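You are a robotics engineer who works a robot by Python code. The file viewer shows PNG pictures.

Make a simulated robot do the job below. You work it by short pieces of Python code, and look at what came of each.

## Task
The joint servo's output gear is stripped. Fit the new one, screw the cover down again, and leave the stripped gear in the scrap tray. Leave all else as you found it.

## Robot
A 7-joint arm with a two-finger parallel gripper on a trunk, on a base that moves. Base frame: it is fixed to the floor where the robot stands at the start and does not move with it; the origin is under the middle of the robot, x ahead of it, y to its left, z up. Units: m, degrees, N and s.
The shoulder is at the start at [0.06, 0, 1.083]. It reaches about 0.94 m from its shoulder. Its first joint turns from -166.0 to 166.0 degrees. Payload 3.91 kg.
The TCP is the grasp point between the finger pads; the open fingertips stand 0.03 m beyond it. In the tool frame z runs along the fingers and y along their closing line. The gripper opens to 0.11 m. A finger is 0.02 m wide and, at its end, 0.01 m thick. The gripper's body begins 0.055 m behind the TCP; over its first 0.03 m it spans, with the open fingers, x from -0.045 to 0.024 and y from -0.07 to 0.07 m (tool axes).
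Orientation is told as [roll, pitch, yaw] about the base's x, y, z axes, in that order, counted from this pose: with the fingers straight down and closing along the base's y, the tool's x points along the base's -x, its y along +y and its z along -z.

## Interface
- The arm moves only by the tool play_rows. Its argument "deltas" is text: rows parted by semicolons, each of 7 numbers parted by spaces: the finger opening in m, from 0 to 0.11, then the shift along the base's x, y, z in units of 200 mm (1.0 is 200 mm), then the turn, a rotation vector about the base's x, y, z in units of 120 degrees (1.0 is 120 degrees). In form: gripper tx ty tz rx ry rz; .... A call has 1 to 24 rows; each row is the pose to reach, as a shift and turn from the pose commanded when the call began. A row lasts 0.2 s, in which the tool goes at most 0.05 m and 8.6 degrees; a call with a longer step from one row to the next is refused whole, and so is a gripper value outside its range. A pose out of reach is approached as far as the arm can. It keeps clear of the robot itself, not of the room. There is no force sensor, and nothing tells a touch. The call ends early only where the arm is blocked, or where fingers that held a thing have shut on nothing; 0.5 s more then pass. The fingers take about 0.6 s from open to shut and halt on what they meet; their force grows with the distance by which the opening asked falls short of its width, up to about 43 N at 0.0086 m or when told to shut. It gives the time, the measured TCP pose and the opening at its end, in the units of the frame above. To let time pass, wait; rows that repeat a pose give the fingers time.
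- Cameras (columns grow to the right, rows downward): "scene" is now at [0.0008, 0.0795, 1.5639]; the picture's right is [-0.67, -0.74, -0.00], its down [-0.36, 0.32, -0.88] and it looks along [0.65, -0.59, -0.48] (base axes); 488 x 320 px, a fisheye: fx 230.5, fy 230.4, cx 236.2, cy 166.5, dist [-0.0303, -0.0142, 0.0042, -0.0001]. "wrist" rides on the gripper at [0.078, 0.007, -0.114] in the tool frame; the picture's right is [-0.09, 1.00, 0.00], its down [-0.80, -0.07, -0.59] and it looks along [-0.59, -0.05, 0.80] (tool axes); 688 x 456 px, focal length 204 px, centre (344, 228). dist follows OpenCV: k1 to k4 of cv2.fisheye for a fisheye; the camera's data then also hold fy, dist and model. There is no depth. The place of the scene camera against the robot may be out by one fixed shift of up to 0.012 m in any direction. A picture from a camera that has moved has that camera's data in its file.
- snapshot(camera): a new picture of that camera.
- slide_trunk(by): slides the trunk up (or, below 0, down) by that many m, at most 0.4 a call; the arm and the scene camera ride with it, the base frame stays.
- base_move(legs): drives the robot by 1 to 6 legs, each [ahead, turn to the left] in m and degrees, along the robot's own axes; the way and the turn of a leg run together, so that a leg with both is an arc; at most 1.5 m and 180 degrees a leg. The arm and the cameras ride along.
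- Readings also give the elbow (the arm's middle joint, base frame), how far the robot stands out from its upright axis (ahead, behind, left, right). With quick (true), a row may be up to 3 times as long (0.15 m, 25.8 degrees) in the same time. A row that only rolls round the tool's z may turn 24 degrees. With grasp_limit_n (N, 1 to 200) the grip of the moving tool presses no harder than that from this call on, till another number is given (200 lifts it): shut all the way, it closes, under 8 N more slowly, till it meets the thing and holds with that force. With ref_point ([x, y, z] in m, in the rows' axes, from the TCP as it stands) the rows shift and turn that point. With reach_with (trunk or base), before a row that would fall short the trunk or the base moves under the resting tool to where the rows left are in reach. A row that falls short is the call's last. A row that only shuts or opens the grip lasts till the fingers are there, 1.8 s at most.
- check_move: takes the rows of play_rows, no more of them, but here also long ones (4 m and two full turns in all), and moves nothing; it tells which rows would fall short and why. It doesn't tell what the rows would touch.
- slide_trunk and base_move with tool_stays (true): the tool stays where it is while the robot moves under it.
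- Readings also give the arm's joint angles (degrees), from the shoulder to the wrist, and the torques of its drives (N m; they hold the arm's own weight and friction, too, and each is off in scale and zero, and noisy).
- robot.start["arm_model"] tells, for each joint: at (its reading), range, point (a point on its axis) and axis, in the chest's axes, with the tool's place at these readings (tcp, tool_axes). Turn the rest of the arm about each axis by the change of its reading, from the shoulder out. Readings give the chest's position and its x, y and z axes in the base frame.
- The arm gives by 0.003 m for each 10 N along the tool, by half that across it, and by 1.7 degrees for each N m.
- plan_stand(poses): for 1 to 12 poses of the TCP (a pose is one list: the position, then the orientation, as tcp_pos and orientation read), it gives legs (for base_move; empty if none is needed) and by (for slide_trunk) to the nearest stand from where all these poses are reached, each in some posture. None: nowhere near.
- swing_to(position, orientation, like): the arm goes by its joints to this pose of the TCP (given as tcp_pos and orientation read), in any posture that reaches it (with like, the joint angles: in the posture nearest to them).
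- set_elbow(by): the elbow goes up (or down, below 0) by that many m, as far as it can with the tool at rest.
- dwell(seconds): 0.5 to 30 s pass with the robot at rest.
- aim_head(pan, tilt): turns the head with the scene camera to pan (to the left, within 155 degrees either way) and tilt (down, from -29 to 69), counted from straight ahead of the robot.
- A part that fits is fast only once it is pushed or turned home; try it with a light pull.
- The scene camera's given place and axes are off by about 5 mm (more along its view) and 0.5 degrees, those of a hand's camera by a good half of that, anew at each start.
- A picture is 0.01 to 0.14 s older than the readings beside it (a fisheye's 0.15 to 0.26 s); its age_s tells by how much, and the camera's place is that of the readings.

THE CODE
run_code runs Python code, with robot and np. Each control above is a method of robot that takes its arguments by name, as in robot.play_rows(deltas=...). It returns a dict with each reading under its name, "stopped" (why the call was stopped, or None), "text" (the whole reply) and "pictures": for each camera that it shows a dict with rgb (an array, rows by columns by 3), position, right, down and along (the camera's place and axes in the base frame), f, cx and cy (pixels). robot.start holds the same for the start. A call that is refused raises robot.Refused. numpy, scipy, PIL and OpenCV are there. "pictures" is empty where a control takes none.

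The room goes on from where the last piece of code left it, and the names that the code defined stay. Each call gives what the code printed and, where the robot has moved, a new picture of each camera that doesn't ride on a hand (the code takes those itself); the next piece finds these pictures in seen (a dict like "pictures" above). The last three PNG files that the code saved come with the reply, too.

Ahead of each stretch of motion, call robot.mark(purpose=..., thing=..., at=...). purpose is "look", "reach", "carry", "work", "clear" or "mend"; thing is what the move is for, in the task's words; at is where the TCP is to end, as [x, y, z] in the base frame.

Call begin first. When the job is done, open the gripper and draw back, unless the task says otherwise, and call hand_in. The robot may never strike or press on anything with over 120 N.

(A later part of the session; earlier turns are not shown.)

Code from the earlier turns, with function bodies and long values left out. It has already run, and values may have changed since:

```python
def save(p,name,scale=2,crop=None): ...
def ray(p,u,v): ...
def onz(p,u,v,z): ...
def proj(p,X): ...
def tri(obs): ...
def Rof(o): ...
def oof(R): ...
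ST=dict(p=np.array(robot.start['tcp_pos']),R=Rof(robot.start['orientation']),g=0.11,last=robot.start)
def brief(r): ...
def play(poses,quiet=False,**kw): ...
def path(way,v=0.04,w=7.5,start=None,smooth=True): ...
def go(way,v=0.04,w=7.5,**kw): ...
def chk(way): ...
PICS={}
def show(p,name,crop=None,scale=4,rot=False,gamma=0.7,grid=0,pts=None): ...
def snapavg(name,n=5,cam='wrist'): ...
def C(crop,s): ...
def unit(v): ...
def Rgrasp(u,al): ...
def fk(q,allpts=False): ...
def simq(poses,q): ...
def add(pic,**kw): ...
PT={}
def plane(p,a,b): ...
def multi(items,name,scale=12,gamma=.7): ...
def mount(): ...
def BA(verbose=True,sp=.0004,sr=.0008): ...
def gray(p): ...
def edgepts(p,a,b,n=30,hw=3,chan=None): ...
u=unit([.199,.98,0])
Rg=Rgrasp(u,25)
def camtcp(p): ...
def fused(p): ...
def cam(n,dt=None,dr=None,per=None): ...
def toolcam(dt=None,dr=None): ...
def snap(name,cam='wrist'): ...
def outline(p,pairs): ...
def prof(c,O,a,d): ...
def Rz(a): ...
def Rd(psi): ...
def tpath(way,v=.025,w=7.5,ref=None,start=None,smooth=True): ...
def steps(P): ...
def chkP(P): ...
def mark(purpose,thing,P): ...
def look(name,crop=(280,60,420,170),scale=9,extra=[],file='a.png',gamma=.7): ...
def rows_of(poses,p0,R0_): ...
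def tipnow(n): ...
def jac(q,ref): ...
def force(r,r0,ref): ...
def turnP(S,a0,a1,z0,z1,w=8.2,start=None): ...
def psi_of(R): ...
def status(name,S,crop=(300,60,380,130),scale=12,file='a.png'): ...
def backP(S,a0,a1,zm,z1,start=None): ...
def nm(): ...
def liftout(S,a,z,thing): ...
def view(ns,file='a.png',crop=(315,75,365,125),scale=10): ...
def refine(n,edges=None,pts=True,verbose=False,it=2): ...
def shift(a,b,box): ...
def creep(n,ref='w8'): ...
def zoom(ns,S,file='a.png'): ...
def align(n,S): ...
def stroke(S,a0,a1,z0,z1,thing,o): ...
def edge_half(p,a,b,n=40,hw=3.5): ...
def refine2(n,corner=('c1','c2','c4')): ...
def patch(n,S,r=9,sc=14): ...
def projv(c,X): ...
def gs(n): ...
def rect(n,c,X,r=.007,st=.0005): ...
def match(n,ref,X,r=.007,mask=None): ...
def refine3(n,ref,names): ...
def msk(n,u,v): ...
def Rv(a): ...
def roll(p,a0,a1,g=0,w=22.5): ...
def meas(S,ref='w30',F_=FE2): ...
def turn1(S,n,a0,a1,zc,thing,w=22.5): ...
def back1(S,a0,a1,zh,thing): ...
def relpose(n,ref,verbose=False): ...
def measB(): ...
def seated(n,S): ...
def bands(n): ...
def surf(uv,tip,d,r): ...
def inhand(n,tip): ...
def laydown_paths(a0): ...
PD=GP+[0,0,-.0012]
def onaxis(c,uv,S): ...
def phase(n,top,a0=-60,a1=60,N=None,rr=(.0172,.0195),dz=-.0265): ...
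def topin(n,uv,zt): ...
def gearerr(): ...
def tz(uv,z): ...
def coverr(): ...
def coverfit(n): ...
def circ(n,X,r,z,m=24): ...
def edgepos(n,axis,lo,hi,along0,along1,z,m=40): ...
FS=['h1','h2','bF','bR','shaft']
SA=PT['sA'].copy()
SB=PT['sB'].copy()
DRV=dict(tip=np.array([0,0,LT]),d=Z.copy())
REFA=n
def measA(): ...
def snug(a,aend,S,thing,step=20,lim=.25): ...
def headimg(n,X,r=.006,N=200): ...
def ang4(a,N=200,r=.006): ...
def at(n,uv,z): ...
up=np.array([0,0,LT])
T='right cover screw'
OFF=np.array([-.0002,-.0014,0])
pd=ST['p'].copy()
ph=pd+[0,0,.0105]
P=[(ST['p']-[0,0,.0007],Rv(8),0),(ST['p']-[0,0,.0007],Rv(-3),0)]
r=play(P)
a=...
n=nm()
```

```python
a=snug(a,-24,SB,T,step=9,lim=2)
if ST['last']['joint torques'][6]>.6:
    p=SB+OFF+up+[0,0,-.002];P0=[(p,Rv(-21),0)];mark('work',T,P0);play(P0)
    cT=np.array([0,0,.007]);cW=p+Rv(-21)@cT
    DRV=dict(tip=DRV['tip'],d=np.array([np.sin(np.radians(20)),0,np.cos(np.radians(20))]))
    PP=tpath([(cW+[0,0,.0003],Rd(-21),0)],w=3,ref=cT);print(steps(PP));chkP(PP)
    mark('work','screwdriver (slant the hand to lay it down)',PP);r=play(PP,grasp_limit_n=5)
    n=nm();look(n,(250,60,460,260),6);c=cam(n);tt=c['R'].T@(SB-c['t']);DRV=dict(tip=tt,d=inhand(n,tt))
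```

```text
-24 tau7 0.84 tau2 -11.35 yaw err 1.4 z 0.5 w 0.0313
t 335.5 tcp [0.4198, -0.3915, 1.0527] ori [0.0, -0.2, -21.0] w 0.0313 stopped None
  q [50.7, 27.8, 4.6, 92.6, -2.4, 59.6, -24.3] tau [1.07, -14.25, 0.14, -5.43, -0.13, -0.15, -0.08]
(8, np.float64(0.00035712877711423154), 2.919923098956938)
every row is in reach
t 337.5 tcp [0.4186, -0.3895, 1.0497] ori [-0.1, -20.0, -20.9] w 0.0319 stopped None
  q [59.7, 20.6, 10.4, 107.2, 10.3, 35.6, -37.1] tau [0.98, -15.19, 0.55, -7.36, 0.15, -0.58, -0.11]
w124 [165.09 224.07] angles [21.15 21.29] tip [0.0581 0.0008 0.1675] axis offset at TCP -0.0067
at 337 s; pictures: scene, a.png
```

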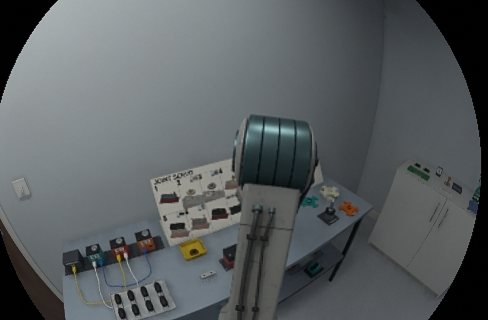

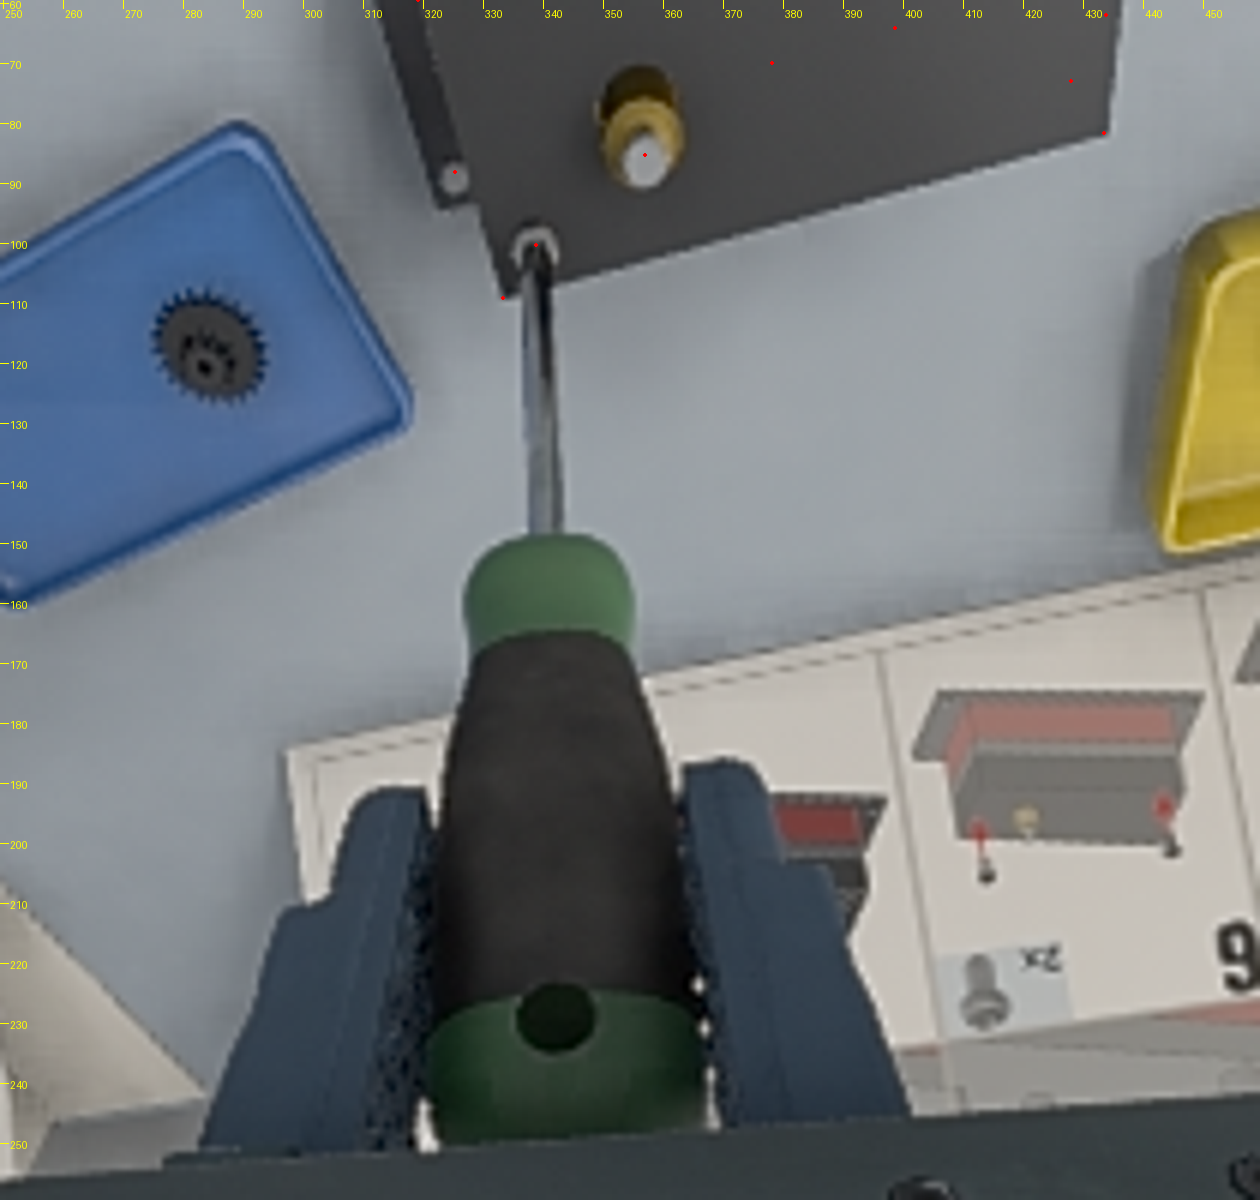

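```python
t0=ST['p']+ST['R']@DRV['tip'];tE=PD+Rg@DRV['tip'];print(tE)
P=[(ST['p'],ST['R'],0)]+tpath([(t0+[0,0,.035],ST['R'],0),([.365,-.33,.915],Rd(-75),0),([.35,-.265,.89],Rgrasp(u,50),0),(tE+[0,0,.03],Rg,0),(tE+[0,0,.006],Rg,0)],v=.03,w=8.3)+[(PD,Rg,0)]
print(steps(P));chkP(P)
mark('carry','screwdriver back to its place',P);r=play(P,grasp_limit_n=200)
n=nm();snapavg(n);print(n,tipnow(n),cam(n)['t']);print(refine3(n,'w6',FS))
multi([(PICS[k],(400,10,540,160),[proj(cam(k),S) for S in(SA,SB)]) for k in('w6',n)],'a.png',5.5)
multi([(PICS[k],(492,72,525,105)) for k in('w6',n)]+[(PICS[k],(408,14,432,40)) for k in('w6',n)],'b.png',13)
show(PICS[n],'c.png',(290,80,420,260),4)
```

```text
[ 0.3424 -0.2523  0.8072]
(23, np.float64(0.041798320890229), 8.140951806826738)
every row is in reach
t 342.4 tcp [0.3066, -0.4226, 0.8237] ori [0.0, 65.0, -101.1] w 0.0311 stopped None
  q [70.8, 75.1, 0.1, 62.6, 27.9, 102.3, 20.4] tau [0.52, -23.97, 0.51, -5.12, 0.47, 1.06, -0.03]
w125 [ 0.3416 -0.2491  0.8058] [ 0.3069 -0.422   0.8242]
(5, np.float64(0.27))
at 342 s; pictures: scene, a.png, b.png, c.png
```

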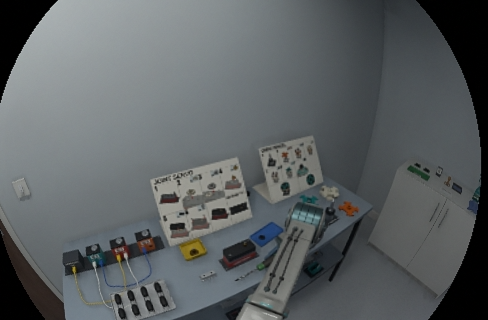

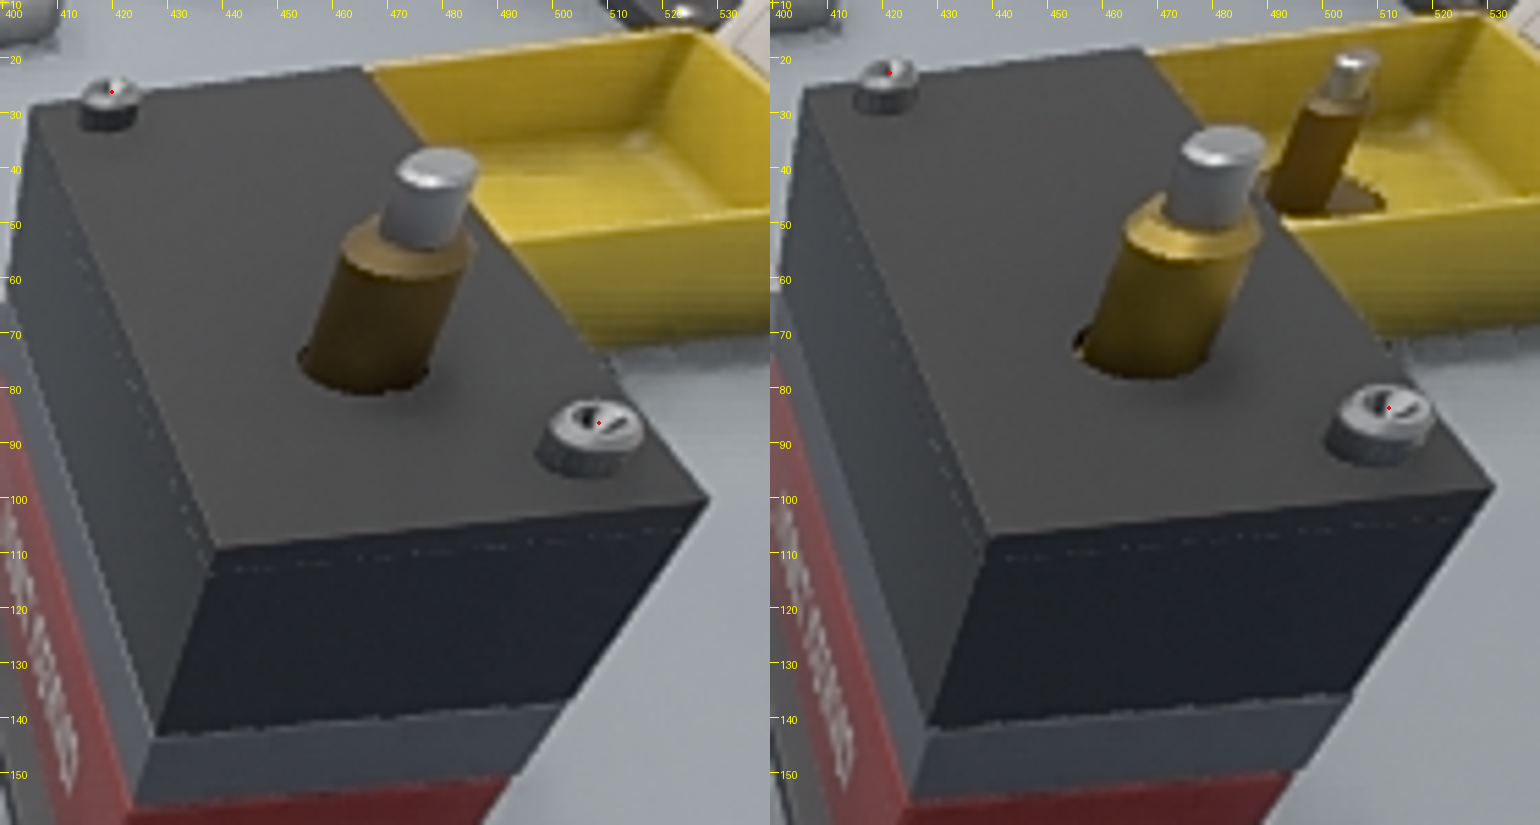

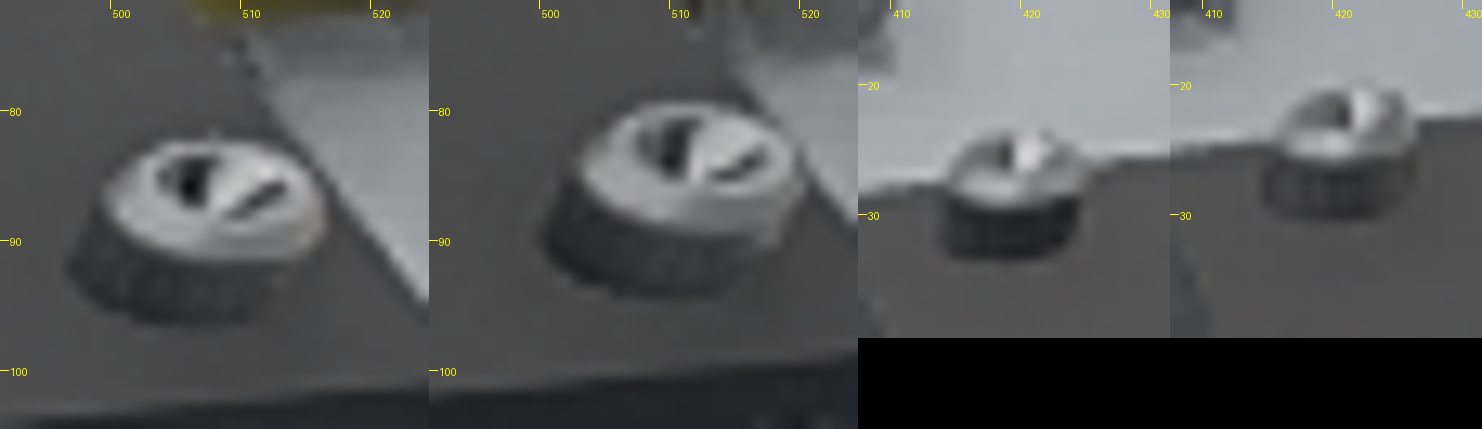

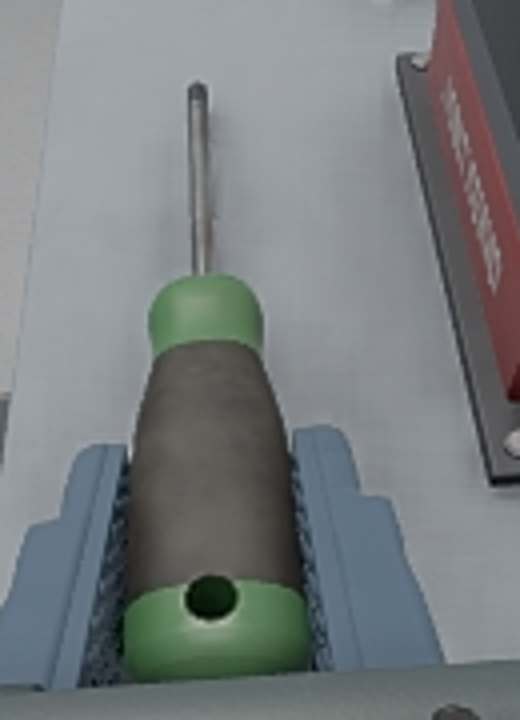

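```python
P=[(PD,Rg,.042)]+path([(PD+[0,0,.05],Rg,.06),([.305,-.42,.99],Rgrasp(u,35),.09)],v=.035)
mark('clear','screwdriver',P);r=play(P)
n=nm();p=snapavg(n);show(p,'a.png',(260,40,620,300),4,pts=[proj(cam(n),PT[k]) for k in('tip','hole')])
ss=snapavg('s9',5,'scene');multi([(PICS['s1'],(50,140,380,320)),],'b.png',4);multi([(ss,(50,140,380,320)),],'c.png',4)
```

```text
t 344.4 tcp [0.3071, -0.4173, 0.988] ori [0.0, 55.3, -101.7] w 0.0903 stopped None
  q [68.9, 51.6, -1.9, 76.2, 27.0, 102.3, 24.1] tau [0.72, -21.52, 0.19, -5.99, 0.45, 0.81, -0.04]
at 344 s; pictures: scene, a.png, b.png, c.png
```

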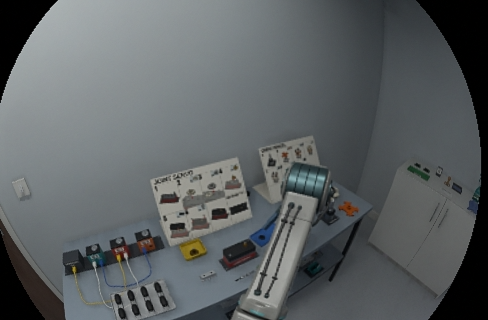

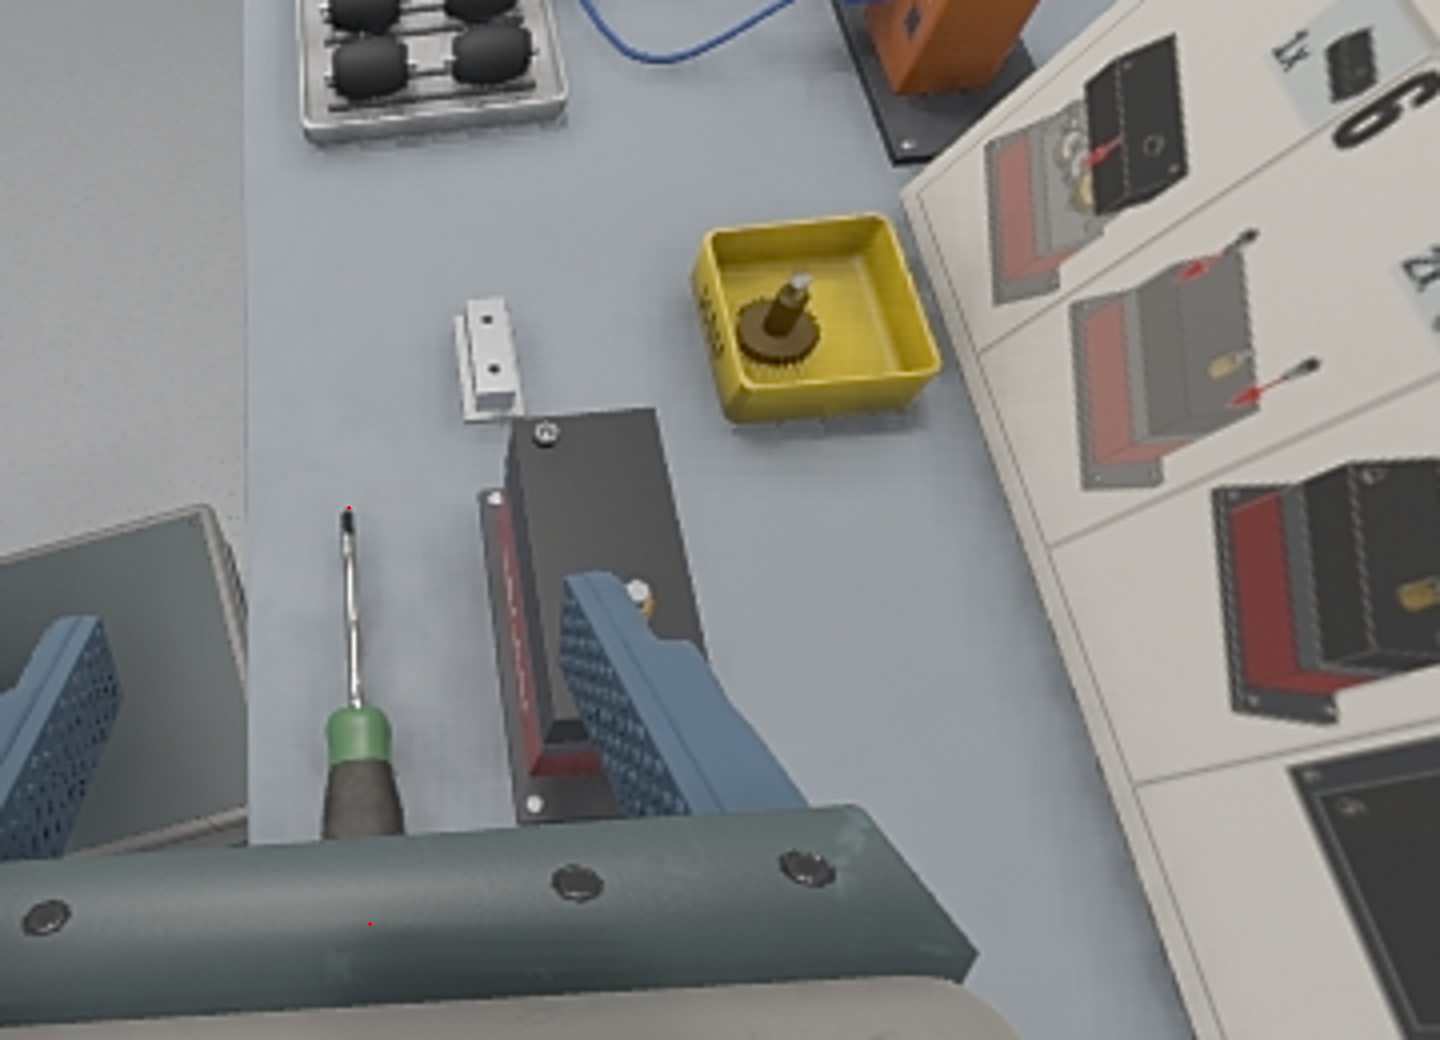

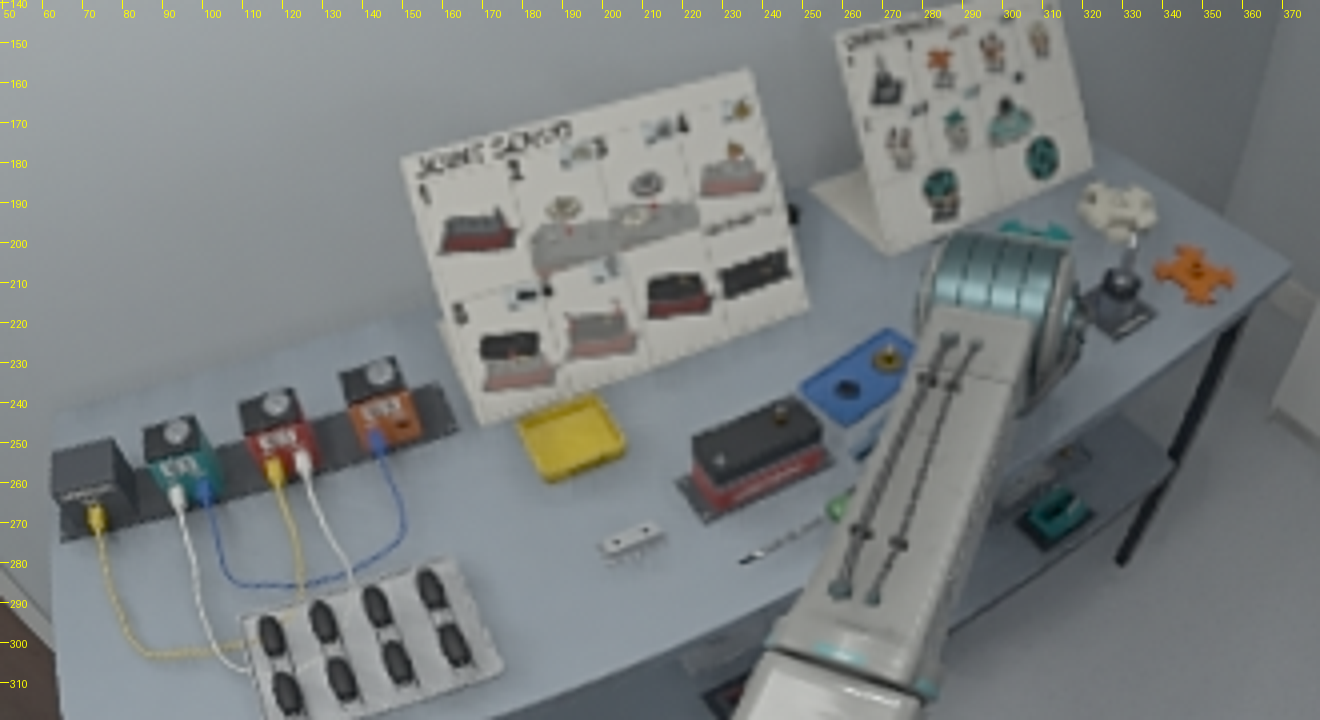

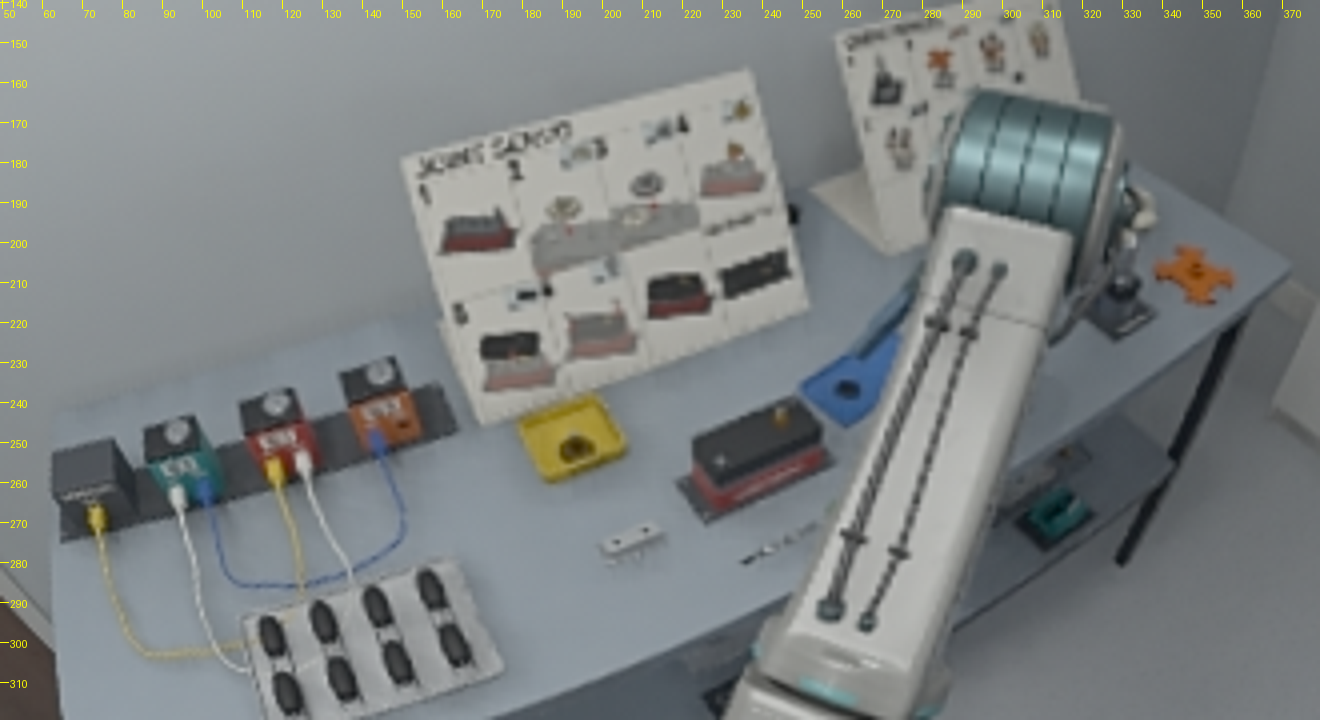

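Request:
hand_in()

```text
Handed in.
```

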